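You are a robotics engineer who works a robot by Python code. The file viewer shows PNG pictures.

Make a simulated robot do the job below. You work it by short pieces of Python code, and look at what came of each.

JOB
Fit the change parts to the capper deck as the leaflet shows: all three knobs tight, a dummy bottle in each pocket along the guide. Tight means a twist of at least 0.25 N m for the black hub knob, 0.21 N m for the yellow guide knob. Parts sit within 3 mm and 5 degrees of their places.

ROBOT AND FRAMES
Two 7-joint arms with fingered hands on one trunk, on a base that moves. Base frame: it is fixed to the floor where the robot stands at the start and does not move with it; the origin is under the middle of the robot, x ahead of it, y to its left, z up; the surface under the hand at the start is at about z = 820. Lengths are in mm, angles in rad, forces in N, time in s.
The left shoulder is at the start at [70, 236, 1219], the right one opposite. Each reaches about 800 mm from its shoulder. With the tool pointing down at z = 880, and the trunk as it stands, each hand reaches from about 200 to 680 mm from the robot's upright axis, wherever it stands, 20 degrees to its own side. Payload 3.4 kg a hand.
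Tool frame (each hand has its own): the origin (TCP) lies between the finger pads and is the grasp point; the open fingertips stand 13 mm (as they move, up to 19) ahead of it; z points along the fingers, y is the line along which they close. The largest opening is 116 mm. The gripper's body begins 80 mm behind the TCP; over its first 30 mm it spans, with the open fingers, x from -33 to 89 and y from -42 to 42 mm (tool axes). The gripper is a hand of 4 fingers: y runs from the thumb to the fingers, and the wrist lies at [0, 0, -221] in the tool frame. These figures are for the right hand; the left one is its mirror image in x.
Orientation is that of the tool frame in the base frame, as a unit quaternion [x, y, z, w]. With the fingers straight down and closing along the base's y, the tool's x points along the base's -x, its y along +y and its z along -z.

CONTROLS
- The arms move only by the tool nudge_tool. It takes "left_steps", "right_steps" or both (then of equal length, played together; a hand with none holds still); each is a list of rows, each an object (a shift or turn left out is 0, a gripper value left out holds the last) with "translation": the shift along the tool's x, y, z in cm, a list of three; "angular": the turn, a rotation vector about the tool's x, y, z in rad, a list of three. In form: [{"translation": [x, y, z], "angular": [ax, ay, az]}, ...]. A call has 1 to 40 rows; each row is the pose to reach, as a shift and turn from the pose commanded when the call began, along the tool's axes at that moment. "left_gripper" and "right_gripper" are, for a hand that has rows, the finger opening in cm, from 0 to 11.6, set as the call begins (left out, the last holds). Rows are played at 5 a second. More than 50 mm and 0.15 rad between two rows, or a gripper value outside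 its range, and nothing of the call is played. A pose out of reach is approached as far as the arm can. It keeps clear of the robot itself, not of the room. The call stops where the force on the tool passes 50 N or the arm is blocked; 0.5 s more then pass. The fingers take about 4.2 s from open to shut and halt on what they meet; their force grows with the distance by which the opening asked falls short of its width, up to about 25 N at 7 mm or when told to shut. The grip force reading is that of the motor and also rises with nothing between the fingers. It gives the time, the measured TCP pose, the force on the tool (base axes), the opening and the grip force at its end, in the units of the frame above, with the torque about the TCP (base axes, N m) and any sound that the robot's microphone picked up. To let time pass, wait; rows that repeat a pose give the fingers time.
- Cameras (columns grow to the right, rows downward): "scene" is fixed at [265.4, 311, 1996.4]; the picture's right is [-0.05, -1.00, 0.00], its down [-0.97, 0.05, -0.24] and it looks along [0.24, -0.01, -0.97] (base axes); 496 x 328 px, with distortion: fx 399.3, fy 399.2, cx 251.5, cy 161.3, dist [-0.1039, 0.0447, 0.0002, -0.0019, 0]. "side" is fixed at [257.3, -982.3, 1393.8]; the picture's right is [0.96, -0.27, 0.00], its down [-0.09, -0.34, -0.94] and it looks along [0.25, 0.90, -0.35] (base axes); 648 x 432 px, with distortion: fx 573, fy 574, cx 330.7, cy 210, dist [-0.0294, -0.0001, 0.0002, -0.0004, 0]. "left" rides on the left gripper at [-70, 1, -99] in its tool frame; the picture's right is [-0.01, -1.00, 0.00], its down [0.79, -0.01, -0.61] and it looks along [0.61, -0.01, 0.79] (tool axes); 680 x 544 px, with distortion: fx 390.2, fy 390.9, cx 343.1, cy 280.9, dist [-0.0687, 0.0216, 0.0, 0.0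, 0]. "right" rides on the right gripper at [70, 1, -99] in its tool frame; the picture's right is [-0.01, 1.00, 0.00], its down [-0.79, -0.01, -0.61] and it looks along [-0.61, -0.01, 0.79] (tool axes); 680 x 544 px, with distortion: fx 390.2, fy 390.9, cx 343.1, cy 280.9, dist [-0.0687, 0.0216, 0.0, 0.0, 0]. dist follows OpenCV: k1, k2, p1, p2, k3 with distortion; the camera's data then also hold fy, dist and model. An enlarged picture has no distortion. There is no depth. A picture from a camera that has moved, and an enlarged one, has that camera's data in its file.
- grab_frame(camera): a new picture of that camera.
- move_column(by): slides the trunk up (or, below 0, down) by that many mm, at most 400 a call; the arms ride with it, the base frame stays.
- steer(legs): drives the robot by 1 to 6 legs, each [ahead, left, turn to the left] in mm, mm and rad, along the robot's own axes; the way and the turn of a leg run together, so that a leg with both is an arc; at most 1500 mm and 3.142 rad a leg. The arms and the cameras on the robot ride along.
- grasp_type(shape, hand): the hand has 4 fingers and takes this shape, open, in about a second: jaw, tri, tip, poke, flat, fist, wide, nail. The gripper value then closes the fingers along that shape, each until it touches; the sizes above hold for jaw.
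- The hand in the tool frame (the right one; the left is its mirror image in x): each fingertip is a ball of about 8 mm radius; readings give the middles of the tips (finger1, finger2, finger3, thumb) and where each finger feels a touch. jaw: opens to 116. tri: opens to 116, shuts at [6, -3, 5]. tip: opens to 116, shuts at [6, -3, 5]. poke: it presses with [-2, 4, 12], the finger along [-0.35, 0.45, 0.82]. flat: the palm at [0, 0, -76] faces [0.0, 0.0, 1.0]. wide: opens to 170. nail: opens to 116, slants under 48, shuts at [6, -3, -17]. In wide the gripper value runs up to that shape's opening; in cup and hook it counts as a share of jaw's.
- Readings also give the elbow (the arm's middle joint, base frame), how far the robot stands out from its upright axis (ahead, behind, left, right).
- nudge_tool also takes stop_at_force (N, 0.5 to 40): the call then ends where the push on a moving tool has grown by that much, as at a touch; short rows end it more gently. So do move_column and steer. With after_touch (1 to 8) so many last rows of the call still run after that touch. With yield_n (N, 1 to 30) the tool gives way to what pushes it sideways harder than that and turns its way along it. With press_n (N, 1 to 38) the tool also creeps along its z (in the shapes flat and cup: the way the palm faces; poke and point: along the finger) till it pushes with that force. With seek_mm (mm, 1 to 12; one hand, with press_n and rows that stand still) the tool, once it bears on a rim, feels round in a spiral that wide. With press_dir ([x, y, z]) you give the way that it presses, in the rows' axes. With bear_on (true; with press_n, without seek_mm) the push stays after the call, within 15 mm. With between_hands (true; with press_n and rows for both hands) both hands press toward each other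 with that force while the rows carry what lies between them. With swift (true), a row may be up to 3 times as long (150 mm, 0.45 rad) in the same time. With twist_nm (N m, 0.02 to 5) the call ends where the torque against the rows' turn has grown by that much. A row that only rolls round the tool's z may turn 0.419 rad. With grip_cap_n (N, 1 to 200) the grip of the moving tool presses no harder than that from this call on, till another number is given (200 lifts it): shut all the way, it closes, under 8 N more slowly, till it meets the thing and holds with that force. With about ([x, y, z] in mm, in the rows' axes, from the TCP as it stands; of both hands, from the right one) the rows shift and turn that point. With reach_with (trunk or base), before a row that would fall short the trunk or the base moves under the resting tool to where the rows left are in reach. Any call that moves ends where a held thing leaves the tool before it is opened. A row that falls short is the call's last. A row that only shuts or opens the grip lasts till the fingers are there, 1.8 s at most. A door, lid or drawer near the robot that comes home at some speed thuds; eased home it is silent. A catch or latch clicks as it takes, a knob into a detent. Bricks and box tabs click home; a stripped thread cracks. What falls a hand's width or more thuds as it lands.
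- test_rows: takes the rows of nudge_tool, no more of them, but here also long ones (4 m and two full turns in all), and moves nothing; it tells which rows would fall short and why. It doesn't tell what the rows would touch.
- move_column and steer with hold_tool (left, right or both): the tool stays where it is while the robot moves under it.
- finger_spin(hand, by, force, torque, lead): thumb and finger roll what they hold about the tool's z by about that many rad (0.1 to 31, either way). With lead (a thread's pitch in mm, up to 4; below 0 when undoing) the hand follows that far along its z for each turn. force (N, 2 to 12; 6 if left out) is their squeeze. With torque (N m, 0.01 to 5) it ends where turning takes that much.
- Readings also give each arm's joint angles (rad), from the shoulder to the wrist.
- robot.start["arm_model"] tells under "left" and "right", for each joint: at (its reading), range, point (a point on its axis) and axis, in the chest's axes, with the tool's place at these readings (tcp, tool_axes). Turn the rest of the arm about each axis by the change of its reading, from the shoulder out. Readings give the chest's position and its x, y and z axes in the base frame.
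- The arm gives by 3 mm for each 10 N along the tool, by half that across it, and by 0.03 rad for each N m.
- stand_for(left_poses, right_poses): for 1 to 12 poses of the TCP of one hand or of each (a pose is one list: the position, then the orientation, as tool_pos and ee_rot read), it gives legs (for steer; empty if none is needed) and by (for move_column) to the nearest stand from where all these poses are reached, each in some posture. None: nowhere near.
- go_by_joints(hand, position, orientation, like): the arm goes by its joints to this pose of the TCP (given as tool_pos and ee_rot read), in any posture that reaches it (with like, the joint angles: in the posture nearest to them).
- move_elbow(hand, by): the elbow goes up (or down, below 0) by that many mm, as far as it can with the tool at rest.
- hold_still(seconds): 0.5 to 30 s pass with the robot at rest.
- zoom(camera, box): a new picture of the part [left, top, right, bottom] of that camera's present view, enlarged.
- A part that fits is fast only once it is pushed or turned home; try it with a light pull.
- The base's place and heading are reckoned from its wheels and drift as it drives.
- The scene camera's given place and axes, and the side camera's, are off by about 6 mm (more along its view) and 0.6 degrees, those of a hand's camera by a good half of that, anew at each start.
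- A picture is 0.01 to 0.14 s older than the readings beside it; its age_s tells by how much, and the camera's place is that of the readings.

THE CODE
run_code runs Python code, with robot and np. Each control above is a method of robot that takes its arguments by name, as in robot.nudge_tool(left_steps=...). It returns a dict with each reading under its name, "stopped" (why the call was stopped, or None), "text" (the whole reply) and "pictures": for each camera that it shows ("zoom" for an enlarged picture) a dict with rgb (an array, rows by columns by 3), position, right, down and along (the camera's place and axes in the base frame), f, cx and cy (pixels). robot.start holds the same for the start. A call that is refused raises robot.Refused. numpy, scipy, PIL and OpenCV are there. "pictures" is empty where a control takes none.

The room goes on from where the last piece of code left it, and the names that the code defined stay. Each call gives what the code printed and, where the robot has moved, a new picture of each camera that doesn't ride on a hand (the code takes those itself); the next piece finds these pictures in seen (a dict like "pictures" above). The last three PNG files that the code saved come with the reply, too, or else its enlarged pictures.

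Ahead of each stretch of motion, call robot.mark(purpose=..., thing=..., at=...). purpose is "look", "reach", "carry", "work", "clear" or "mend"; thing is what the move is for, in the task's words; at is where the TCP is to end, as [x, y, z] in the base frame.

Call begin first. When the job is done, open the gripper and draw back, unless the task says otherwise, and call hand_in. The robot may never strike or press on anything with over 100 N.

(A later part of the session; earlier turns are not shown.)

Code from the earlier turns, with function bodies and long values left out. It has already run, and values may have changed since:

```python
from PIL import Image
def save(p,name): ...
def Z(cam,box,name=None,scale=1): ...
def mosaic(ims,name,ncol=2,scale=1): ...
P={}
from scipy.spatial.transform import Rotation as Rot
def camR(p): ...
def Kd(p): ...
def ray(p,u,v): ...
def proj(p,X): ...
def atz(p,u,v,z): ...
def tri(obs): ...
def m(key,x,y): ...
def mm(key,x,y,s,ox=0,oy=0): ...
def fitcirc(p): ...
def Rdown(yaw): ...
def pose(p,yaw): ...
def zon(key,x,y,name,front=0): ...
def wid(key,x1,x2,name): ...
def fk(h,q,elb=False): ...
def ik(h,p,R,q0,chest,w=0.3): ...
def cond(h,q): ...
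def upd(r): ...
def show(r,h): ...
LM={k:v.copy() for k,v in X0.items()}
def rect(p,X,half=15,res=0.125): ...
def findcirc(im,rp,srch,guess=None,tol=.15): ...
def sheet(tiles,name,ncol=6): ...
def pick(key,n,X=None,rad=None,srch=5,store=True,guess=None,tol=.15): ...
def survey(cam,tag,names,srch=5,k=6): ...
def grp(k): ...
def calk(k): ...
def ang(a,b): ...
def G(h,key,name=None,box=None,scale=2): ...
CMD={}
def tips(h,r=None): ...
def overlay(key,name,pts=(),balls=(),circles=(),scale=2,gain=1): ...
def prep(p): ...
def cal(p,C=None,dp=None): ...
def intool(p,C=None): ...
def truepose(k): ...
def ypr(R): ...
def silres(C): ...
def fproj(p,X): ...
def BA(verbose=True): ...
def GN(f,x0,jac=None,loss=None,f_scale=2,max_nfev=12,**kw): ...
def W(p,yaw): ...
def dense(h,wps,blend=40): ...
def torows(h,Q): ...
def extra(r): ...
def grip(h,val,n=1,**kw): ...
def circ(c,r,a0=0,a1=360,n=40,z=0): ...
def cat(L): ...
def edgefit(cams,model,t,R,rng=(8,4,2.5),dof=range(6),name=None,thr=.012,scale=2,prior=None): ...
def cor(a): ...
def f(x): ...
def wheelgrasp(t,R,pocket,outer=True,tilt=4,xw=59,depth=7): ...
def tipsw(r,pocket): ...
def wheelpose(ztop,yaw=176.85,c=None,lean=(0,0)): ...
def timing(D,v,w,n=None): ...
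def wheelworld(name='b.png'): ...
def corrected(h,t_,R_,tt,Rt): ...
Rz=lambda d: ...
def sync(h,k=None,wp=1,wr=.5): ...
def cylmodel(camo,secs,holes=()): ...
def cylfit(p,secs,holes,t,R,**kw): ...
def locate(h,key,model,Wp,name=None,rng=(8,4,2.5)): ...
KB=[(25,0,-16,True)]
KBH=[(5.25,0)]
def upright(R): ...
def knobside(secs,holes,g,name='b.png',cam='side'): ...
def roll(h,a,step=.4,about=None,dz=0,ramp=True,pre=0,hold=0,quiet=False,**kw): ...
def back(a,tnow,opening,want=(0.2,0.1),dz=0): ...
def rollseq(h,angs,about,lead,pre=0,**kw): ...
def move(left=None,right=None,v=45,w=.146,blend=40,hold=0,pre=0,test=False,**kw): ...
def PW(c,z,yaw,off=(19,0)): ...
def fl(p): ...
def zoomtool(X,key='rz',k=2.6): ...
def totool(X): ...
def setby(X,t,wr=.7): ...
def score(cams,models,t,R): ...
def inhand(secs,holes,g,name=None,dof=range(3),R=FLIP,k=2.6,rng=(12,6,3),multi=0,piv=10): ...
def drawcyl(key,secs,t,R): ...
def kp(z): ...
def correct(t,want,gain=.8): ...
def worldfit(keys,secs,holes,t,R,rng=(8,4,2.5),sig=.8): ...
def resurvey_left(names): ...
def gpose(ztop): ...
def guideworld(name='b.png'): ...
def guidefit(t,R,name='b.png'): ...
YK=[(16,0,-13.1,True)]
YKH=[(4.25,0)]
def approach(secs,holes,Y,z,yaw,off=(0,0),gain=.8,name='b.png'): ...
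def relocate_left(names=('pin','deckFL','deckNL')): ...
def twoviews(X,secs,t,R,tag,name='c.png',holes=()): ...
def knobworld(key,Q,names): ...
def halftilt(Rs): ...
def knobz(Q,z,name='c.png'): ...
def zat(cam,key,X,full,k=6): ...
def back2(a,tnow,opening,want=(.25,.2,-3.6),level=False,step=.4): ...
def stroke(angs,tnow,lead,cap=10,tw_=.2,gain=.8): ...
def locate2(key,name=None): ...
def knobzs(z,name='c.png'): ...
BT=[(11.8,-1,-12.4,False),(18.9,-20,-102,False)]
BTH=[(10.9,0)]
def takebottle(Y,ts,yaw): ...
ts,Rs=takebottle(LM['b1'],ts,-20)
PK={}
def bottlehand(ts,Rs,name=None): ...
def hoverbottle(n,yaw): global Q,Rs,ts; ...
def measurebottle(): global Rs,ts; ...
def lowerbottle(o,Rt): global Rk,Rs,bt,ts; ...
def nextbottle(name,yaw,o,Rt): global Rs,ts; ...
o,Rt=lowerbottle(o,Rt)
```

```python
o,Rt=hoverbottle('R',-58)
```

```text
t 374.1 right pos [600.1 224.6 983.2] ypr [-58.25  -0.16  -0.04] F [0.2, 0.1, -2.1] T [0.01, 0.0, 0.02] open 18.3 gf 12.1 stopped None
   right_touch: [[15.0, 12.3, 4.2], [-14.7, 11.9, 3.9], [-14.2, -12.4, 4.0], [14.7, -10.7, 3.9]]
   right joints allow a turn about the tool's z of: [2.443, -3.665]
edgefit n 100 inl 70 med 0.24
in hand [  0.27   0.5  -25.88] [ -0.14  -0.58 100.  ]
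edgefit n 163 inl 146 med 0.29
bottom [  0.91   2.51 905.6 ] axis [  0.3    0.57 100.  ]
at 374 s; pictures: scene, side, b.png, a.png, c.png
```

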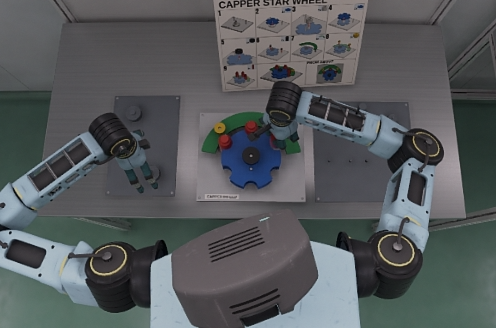

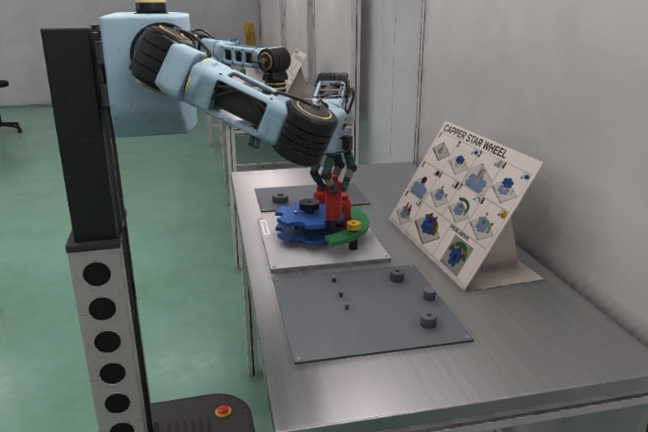

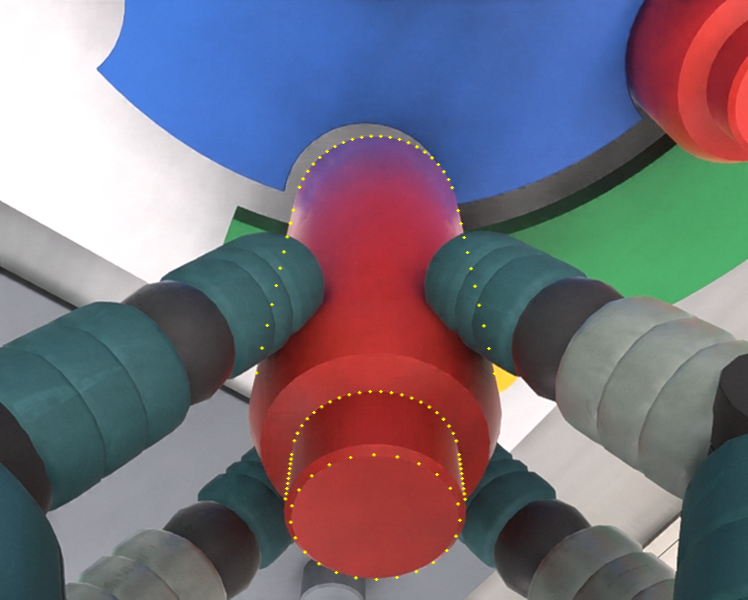

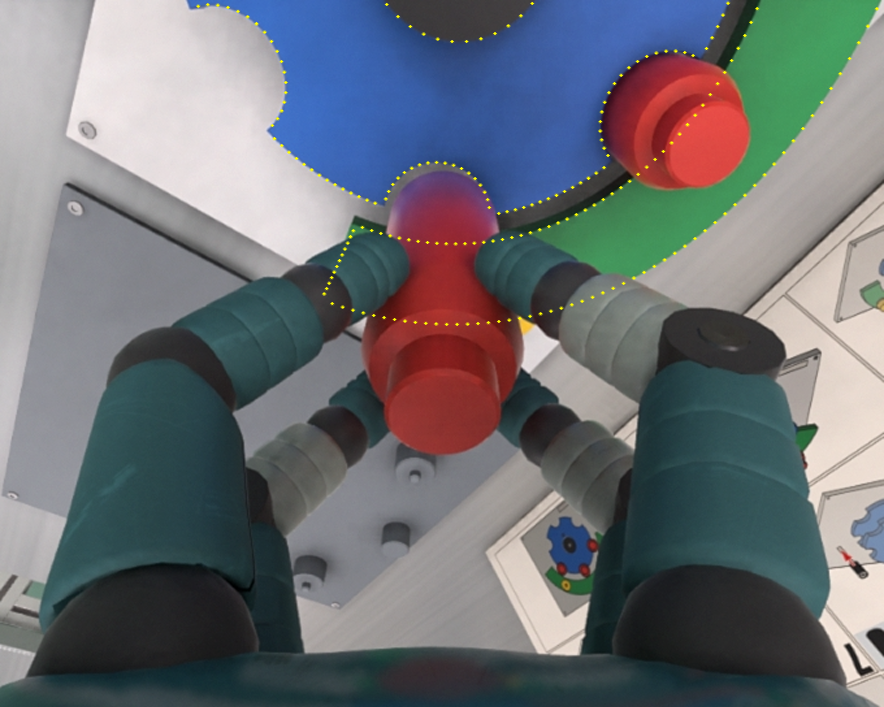

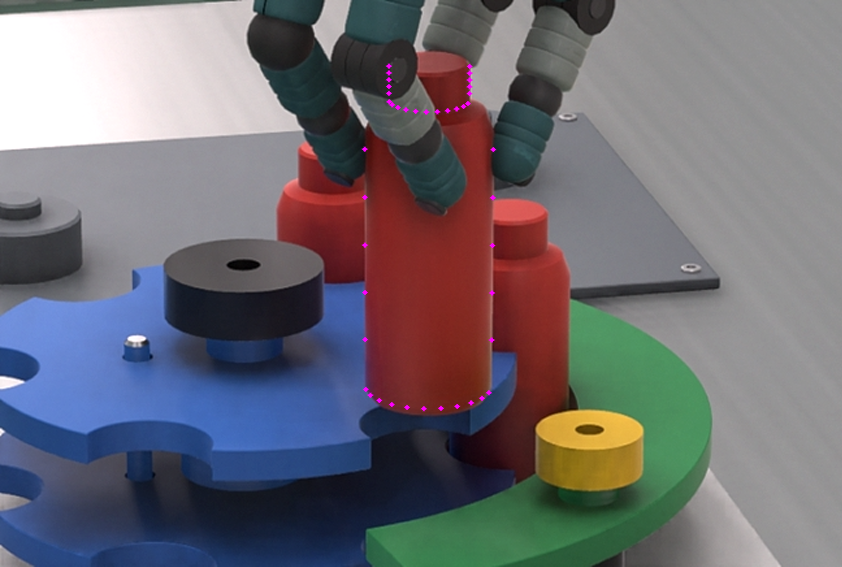

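```python
o,Rt=lowerbottle(o,Rt)
```

```text
t 378.5 right pos [600.2 221.  912.2] ypr [-58.15   0.37   0.19] F [0.4, 0.0, -0.9] T [-0.01, -0.04, -0.03] open 18.3 gf 12.3 stopped stopped in row 18 (right hand): the force on the tool changed by as much as was asked; the commanded pose now lies on the row's line, as far along as the tool got
   right_touch: [[14.4, 11.9, 3.7], [-14.9, 12.0, 3.6], [-15.1, -12.1, 4.1], [15.4, -10.5, 4.4]]
   right joints allow a turn about the tool's z of: [3.142, -3.665]
   stopped in row 18 (right hand): the force on the tool changed by as much as was asked; the commanded pose now lies on the row's line, as far along as the tool got
edgefit n 85 inl 58 med 0.26
in hand [  0.33   0.63 -25.96] [ 0.14 -1.46 99.99]
edgefit n 127 inl 87 med 0.55
top [  0.7    0.02 936.97]
at 378 s; pictures: scene, side, a.png
```

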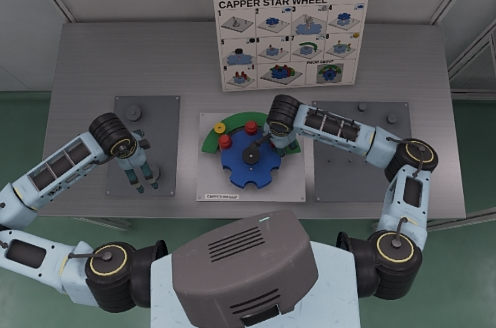

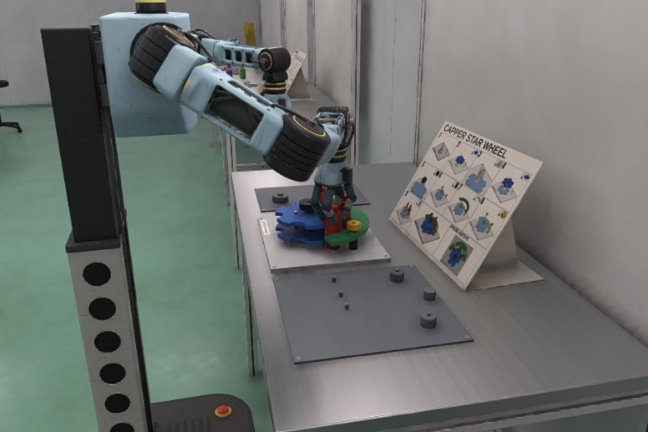

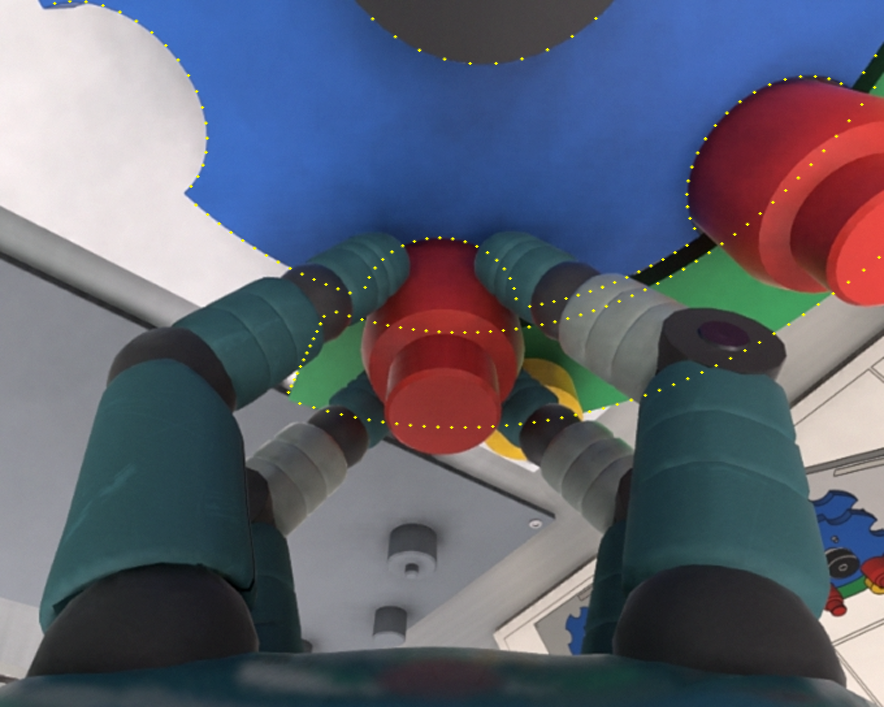

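```python
p,R=CMD['right']; Rm=Rot.concatenate([R,Rt,Rt]).mean(); CMD['right']=((o+p)/2,Rm); p,R=CMD['right']
robot.mark(purpose='clear',thing='dummy bottle',at=[520,20,1020])
r=move(right=[(np.r_[p[:2],985],R),W([520,20,1020],-40)],pre=1,right_gripper=3.6,blend=20)
G('scene','t5','a.png',box=[192,106,322,191]); G('side','t4','b.png',box=[262,175,400,267]); G('scene','t6','c.png',box=[210,0,360,100])
```

```text
t 381.6 right pos [ 522.7   19.5 1020.3] ypr [-39.99  -0.14   0.29] F [-0.9, -0.2, -0.3] T [0.0, 0.0, 0.0] open 37.8 gf 0.0 stopped None
   right joints allow a turn about the tool's z of: [2.967, -2.967]
at 382 s; pictures: scene, side, a.png, b.png, c.png
```

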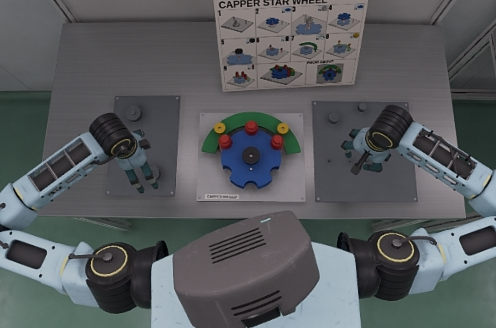

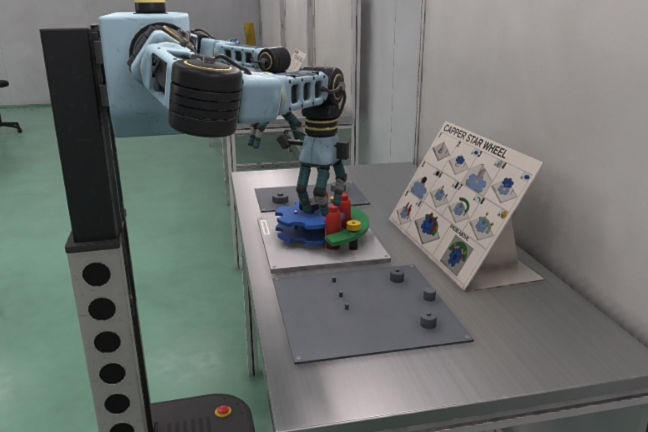

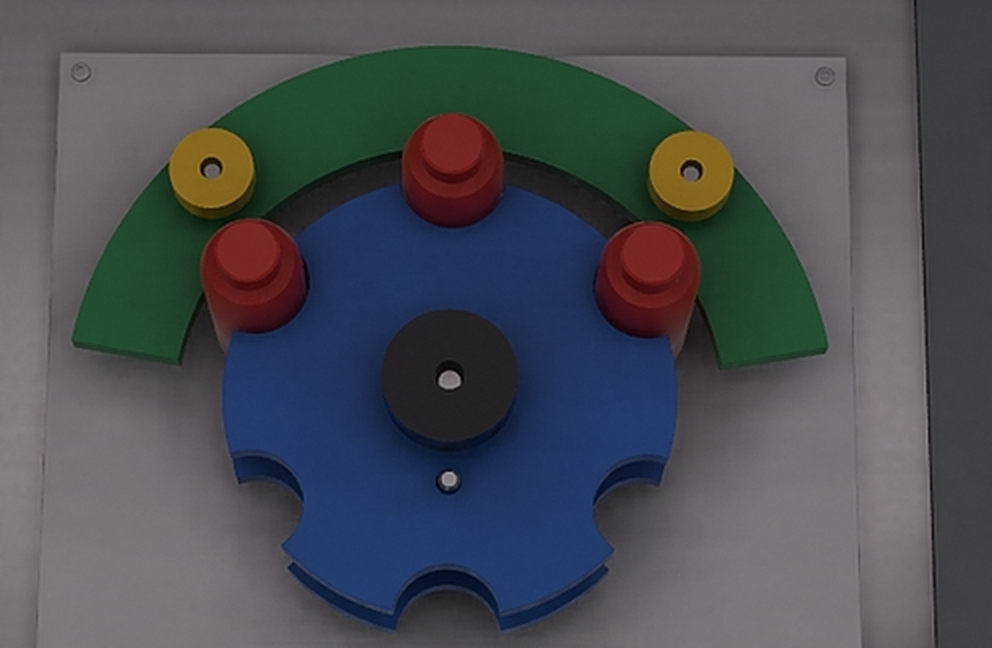

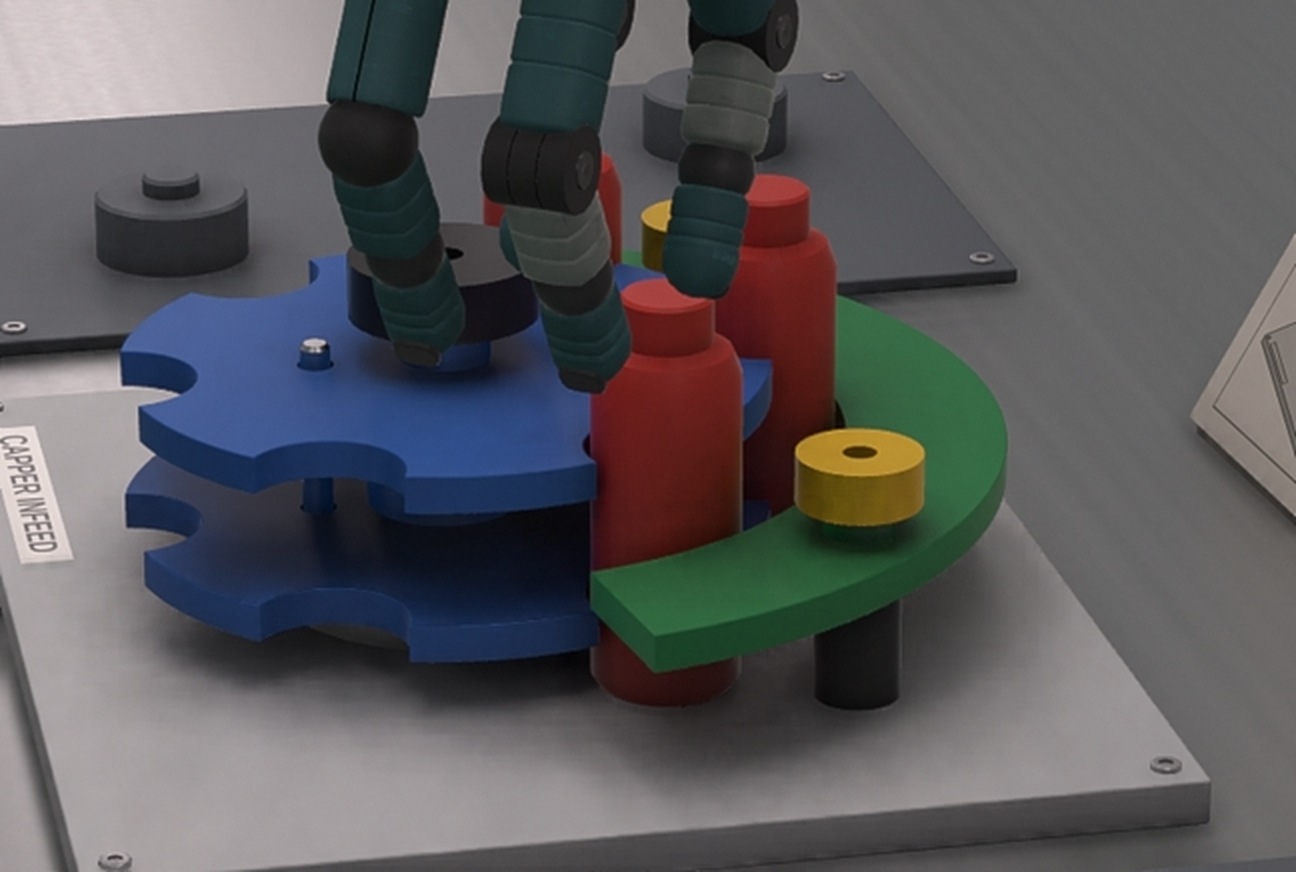

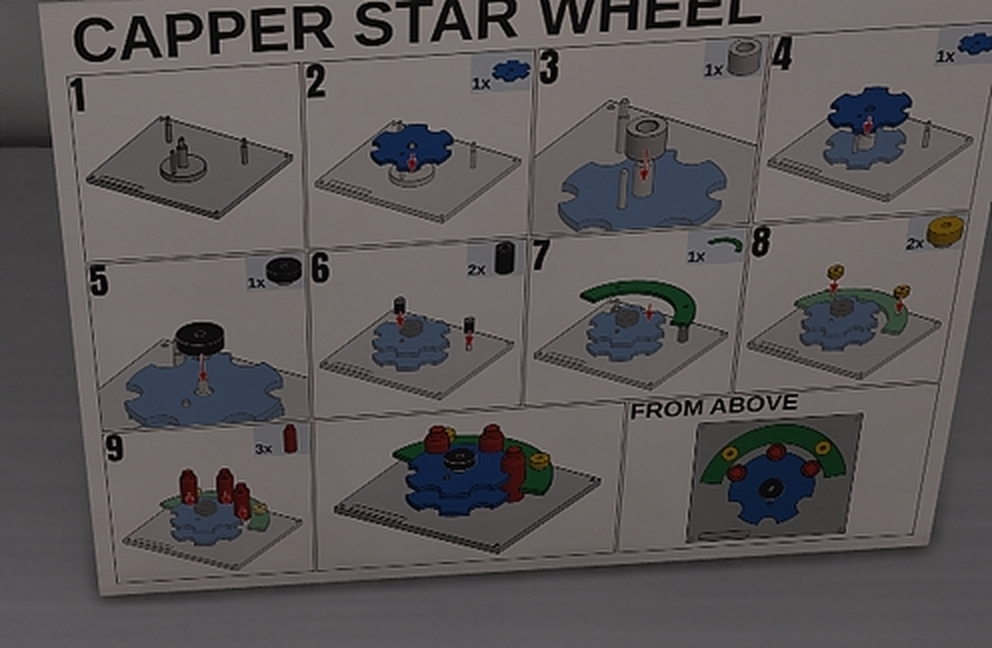

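```python
names=[k for k,v in globals().items() if k.isupper() and isinstance(v,(list,tuple,np.ndarray)) and len(str(v))<300]
for k in names: print(k,globals()[k])
print(list(P.keys()))
G('left','lf','a.png'); G('right','rf','b.png')
```

```text
X [654.94 383.1  917.72]
CH [ 188.  310. 1288.]
K [[390.2   0.  343.1]
 [  0.  390.9 280.9]
 [  0.    0.    1. ]]
B [544.16 593.26 855.69]
RAMP [3, 3.5]
SP [(20, 0, -30, True)]
W1 (array([562.28, 298.67, 856.49]), Rotation.from_matrix(array([[-1.  , -0.06,  0.  ],
                            [ 0.06, -1.  ,  0.  ],
                            [ 0.  ,  0.  ,  1.  ]])))
H [562.15 298.34 915.14]
K_ [475.95  68.26 853.8 ]
Q [600.55 222.02 876.37]
KB [(25, 0, -16, True)]
KBH [(5.25, 0)]
W2 (array([562.58, 298.2 , 896.25]), Rotation.from_matrix(array([[-1.  , -0.06,  0.  ],
                            [ 0.06, -1.  ,  0.  ],
                            [ 0.  ,  0.  ,  1.  ]])))
M [[ 1.9  -0.61]
 [-0.61 -1.9 ]]
SL [(11, 0, -34, True)]
SLH [(5.5, -1)]
S1 [ 582.9  -137.48  860.1 ]
GW (array([597.44, -49.78, 855.74]), Rotation.from_matrix(array([[ 1.  ,  0.06,  0.  ],
                            [-0.06,  1.  , -0.  ],
                            [-0.  ,  0.  ,  1.  ]])))
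GD [562.44 298.2  893.05]
GS (array([562.27, 298.55, 876.51]), Rotation.from_matrix(array([[ 1.  ,  0.08,  0.  ],
                            [-0.08,  1.  , -0.  ],
                            [-0.  , -0.  ,  1.  ]])))
Y [573.83  31.76 929.1 ]
YK [(16, 0, -13.1, True)]
YKH [(4.25, 0)]
YKF [(16, 0, -13.1, True), (9, -16, -21.1, False)]
NL [22]
FULL [0.2  0.61 1.02 1.43 1.84 2.25 2.66 3.07 3.48 3.89 4.3  4.71 4.91]
BT [(11.8, -1, -12.4, False), (18.9, -20, -102, False)]
BTH [(10.9, 0)]
['sL', 'sD', 'sR', 'dL', 'dD', 'dR', 'l0', 'r0', 'wA', 'wB', 'd1', 'd2', 'd3', 'd4', 'd5', 's1', 's2', 's3', 'r0a', 'r0b', 'r0c', 'r0d', 'l1', 'r1', 'l1_whB', 'l1_whBpin', 'l1_hub', 'l1_pin', 'l1_deckNL', 'l1_deckNR', 'l1_LtrayNL', 'r1_hub', 'r1_postL', 'r1_postR', 'r1_deckFL', 'r1_deckFR', 'r1_RtFL', 'r1_gL', 'r1_gR', 'r1_b1', 'S1', 'S1_whB', 'S1_whBpin', 'S1_hub', 'S1_pin', 'S1_postL', 'S1_deckNL', 'S1_deckNR', 'S1_deckFL', 'S1_LtrayNL', 'S1_LtrayFR', 'S1_RtNL', 'S1_b1', 'S1_b2', 'S1_b3', 'S1_kB', 'D1', 'D1_whB', 'D1_whBpin', 'D1_whA', 'D1_whApin', 'D1_hub', 'D1_pin', 'D1_postL', 'D1_postR', 'D1_deckNR', 'D1_deckFL', 'D1_deckFR', 'D1_LtrayFR', 'D1_RtNL', 'D1_RtNR', 'D1_RtFR', 'D1_gL', 'D1_gR', 'D1_b1', 'D1_b2', 'D1_b3', 'D1_kB', 'D1_sl1', 'D1_sl2', 'D1_sp', 'D1_y1', 'D1_y2', 'l2', 'l2_whB', 'l2_whBpin', 'l2_deckNL', 'l2_deckFL', 'l2_postL', 't1', 'l3', 't2', 'l4', 't3', 'l5', 'l6', 't4', 't5', 'l6_deckNL', 'l6_pin', 'l6_postL', 'l7', 'l8', 'l9', 'l10', 'r2', 'r2_sp', 'r2_sl1', 'r2_sl2', 'r2_gR', 'r2_RtFR', 'r2_y2', 'r3', 'l11', 'r4', 'r5', 'r5_z', 'l12', 'r6', 'l13', 'l14', 'r7', 'r8', 'r8_z', 't0', 'r9', 'rz', 'r10', 'r11', 'l15', 'l15_postL', 'l15_postR', 'l15_deckFL', 'l15_deckFR', 'l15_deckNL', 'l15_pin', 'r11_deckFR', 'r11_gR', 'l15_s', 'r12', 'r12_deckFL', 'r13', 'r14', 't6', 'l15_t',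 'r15', 'l21', 'l21_pin', 'l21_deckFL', 'l21_deckNL', 'r15_deckNL', 'l21_s', 'r16', 'l22', 'l22_pin', 'l22_deckFL', 'l22_deckNL', 'l22_s', 'l22_w', 'r17', 'r18', 'r19']
at 382 s; pictures: a.png, b.png
```

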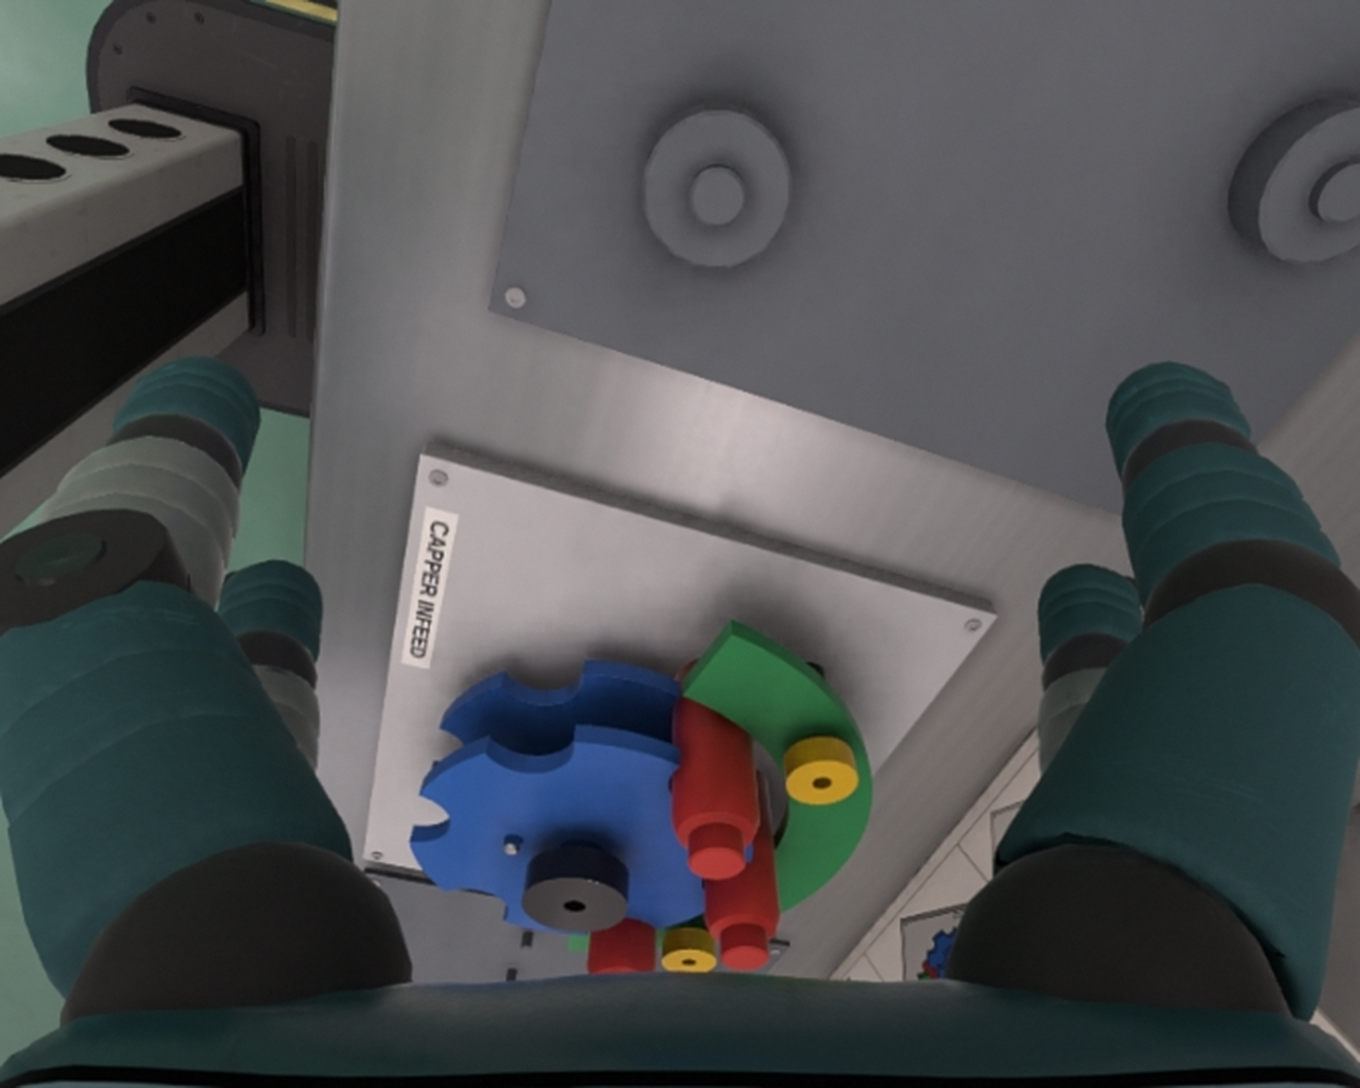

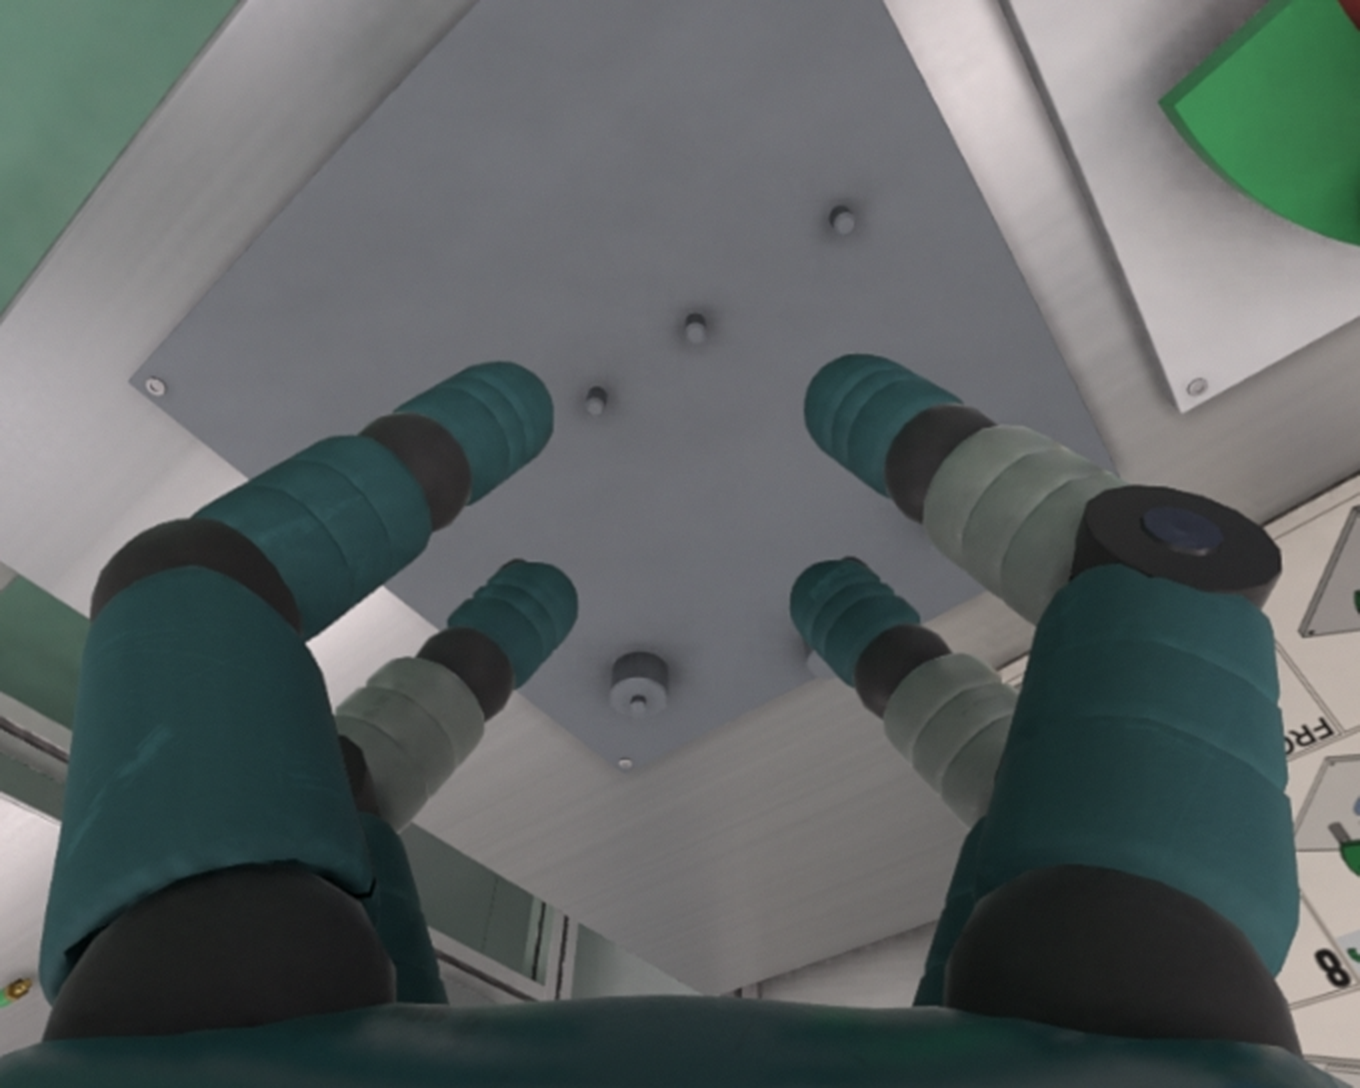

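```python
G('scene','t5',box=[192,106,322,191])
pts=[]
for n,Qk in PK.items():
    t=np.r_[Qk[:2],936.6]
    try:
        t2,R2=cylfit(calk('t5'),BT,BTH,t,Rot.identity(),rng=(8,5,3),dof=range(2),thr=.005); print(n,t2-t)
    except Exception as e: print(n,e)
for n,secs,holes,t in (('hub',KB,KBH,np.r_[LM['hub'][:2],896.25+27.8]),('yL',YK,YKH,np.r_[LM['postL'][:2],876.5+21.1]),('yR',YK,YKH,np.r_[LM['postR'][:2],876.5+21.1])):
    t2,R2=cylfit(calk('t5'),secs,holes,t,Rot.identity(),rng=(8,5,3),dof=range(2),thr=.005); print(n,t2-t)
    p=calk('t4'); pts.append(cylmodel(p['position']-t,secs,holes)[0]+t)
Image.fromarray(overlay('t4',None,pts=np.vstack(pts)[::2],scale=1.5,gain=1.3)).save('a.png')
```

```text
edgefit n 90 inl 45 med 0.81
L [3.91 1.72 0.  ]
edgefit n 83 inl 41 med 0.83
M [ 3.93 -0.58  0.  ]
edgefit n 86 inl 40 med 1.1
R [ 1.88 -0.76  0.  ]
edgefit n 105 inl 92 med 0.16
hub [0.1  0.09 0.  ]
edgefit n 106 inl 93 med 0.11
yL [0.04 0.13 0.  ]
edgefit n 103 inl 94 med 0.11
yR [0.12 0.12 0.  ]
at 382 s; pictures: a.png
```

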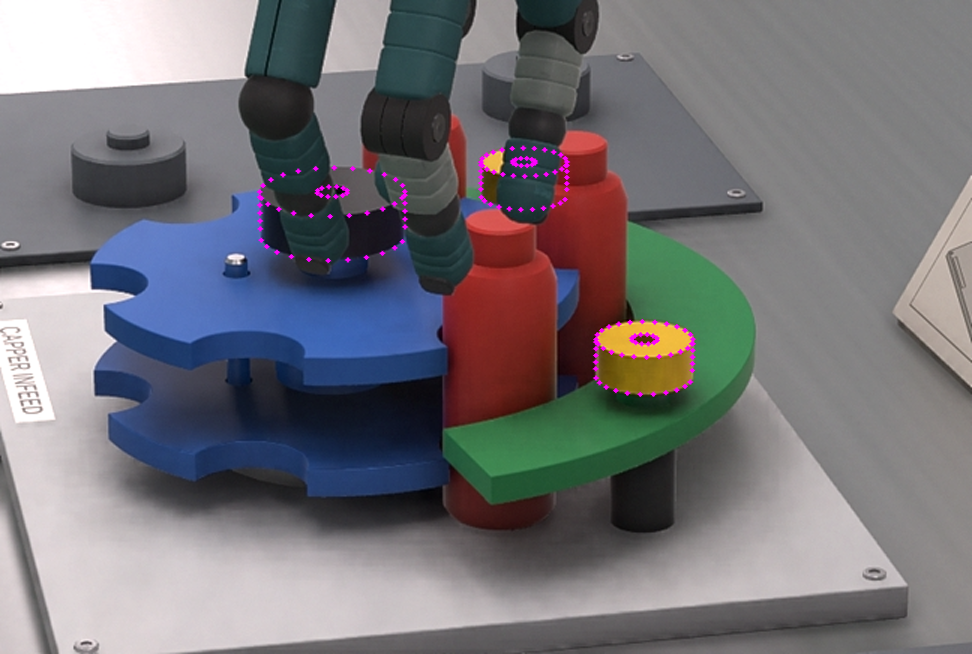

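```python
pts=[];pts4=[]
top=[(11.8,-1,-12.4,False),(18.9,-20,-38,False)]
for n,Qk in PK.items():
    t=np.r_[Qk[:2],936.6]
    t2,R2=cylfit(calk('t5'),top[:1],BTH,t,Rot.identity(),rng=(5,3,2),dof=range(2),thr=.005); print(n,t2-t)
    p=calk('t5'); pts.append(cylmodel(p['position']-t,top[:1],BTH)[0]+t)
    a=np.linspace(0,2*np.pi,60); pts.append(t+np.c_[18.9*np.cos(a),18.9*np.sin(a),-20+0*a])
    p=calk('t4'); pts4.append(cylmodel(p['position']-t,BT,BTH)[0]+t)
Image.fromarray(overlay('t5',None,pts=np.vstack(pts)[::2],scale=1.8,gain=1.6)).save('a.png')
Image.fromarray(overlay('t4',None,pts=np.vstack(pts4)[::2],scale=1.8,gain=1.3)).save('b.png')
```

```text
edgefit n 52 inl 33 med 0.52
L [4.2 1.1 0. ]
edgefit n 59 inl 32 med 0.51
M [-0.05  0.07  0.  ]
edgefit n 53 inl 37 med 0.23
R [0.41 0.02 0.  ]
at 382 s; pictures: a.png, b.png
```

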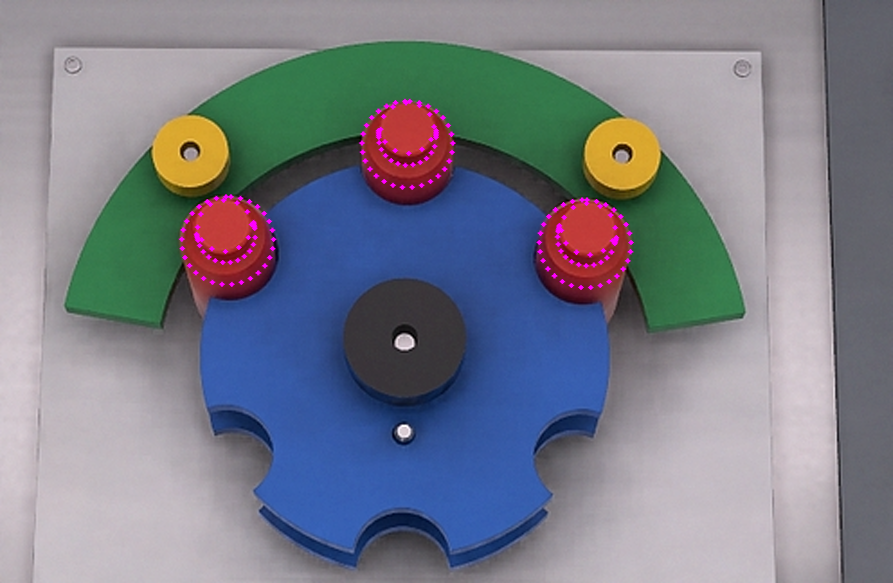

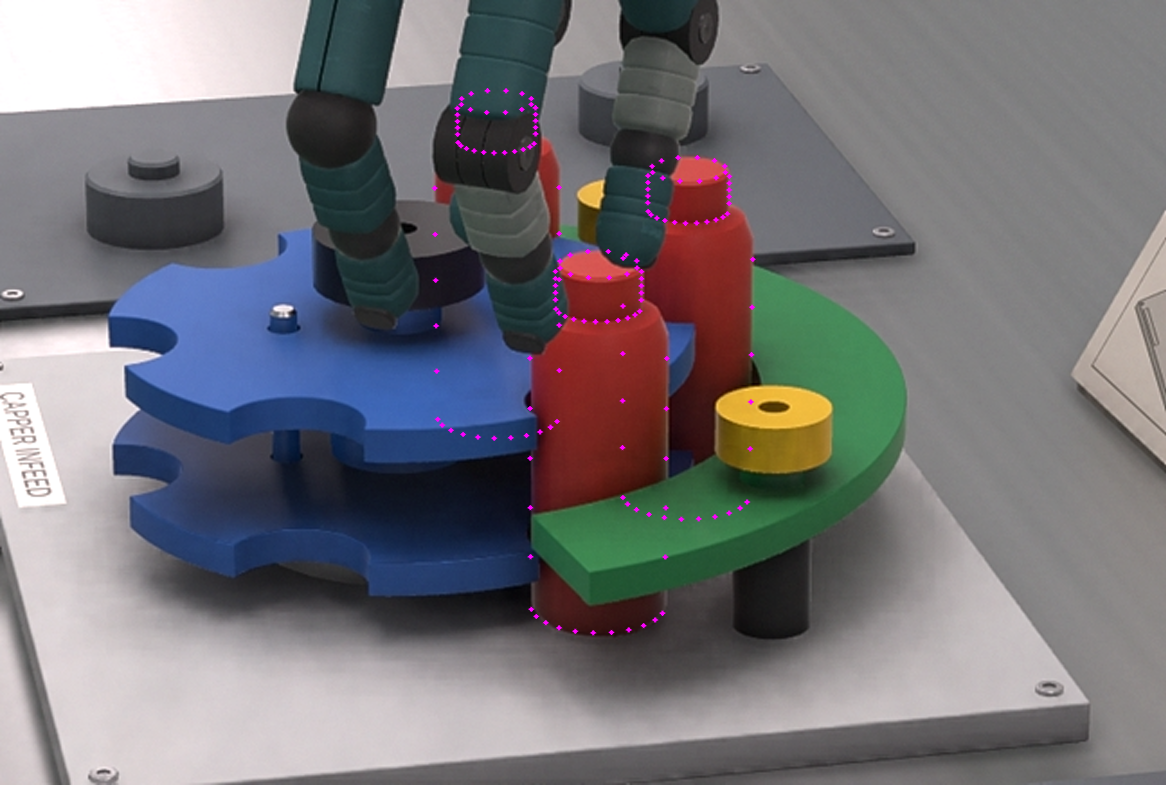

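```python
G('scene','t6',box=[210,126,240,156])
p=calk('t6'); t=np.r_[PK['L'][:2],936.6]; a=np.linspace(0,2*np.pi,24)
pts=np.vstack([t+np.c_[r_*np.cos(a),r_*np.sin(a),z_+0*a] for r_,z_ in ((10.9,0),(18.9,-20))])
im=overlay('t6',None,pts=pts,scale=2,gain=1.8); print(im.shape); Image.fromarray(im).save('a.png')
t2,R2=cylfit(calk('t5'),top[:1],BTH,t,Rot.identity(),rng=(2,2),dof=range(2),thr=.005); print(t2-t)
```

```text
(648, 992, 3)
edgefit n 56 inl 38 med 0.32
[0.36 0.9  0.  ]
at 382 s; pictures: a.png
```

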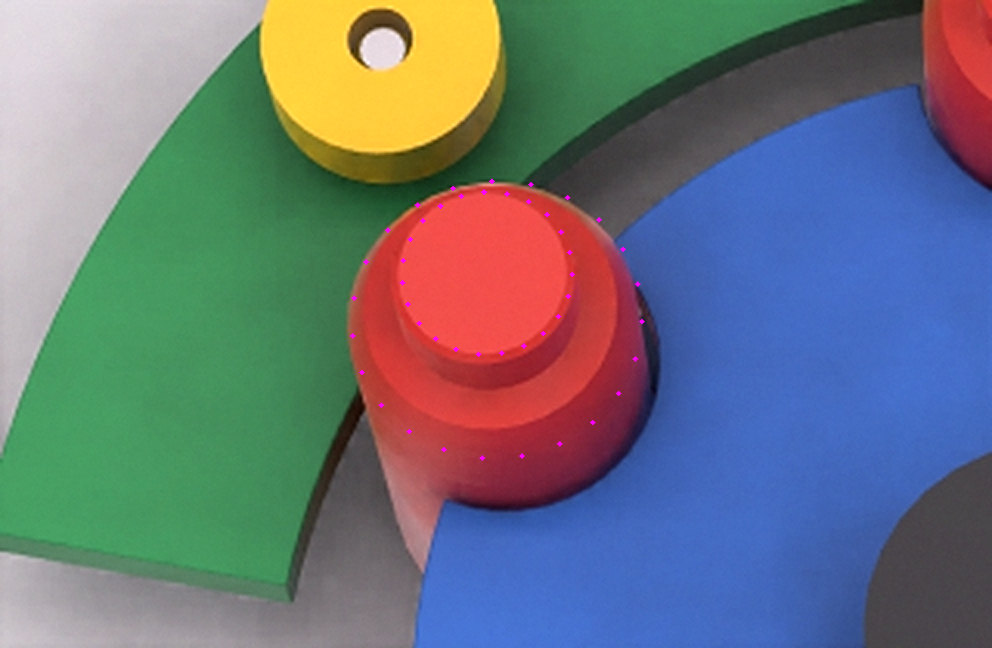

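Request:
hand_in()

```text
Handed in.
```

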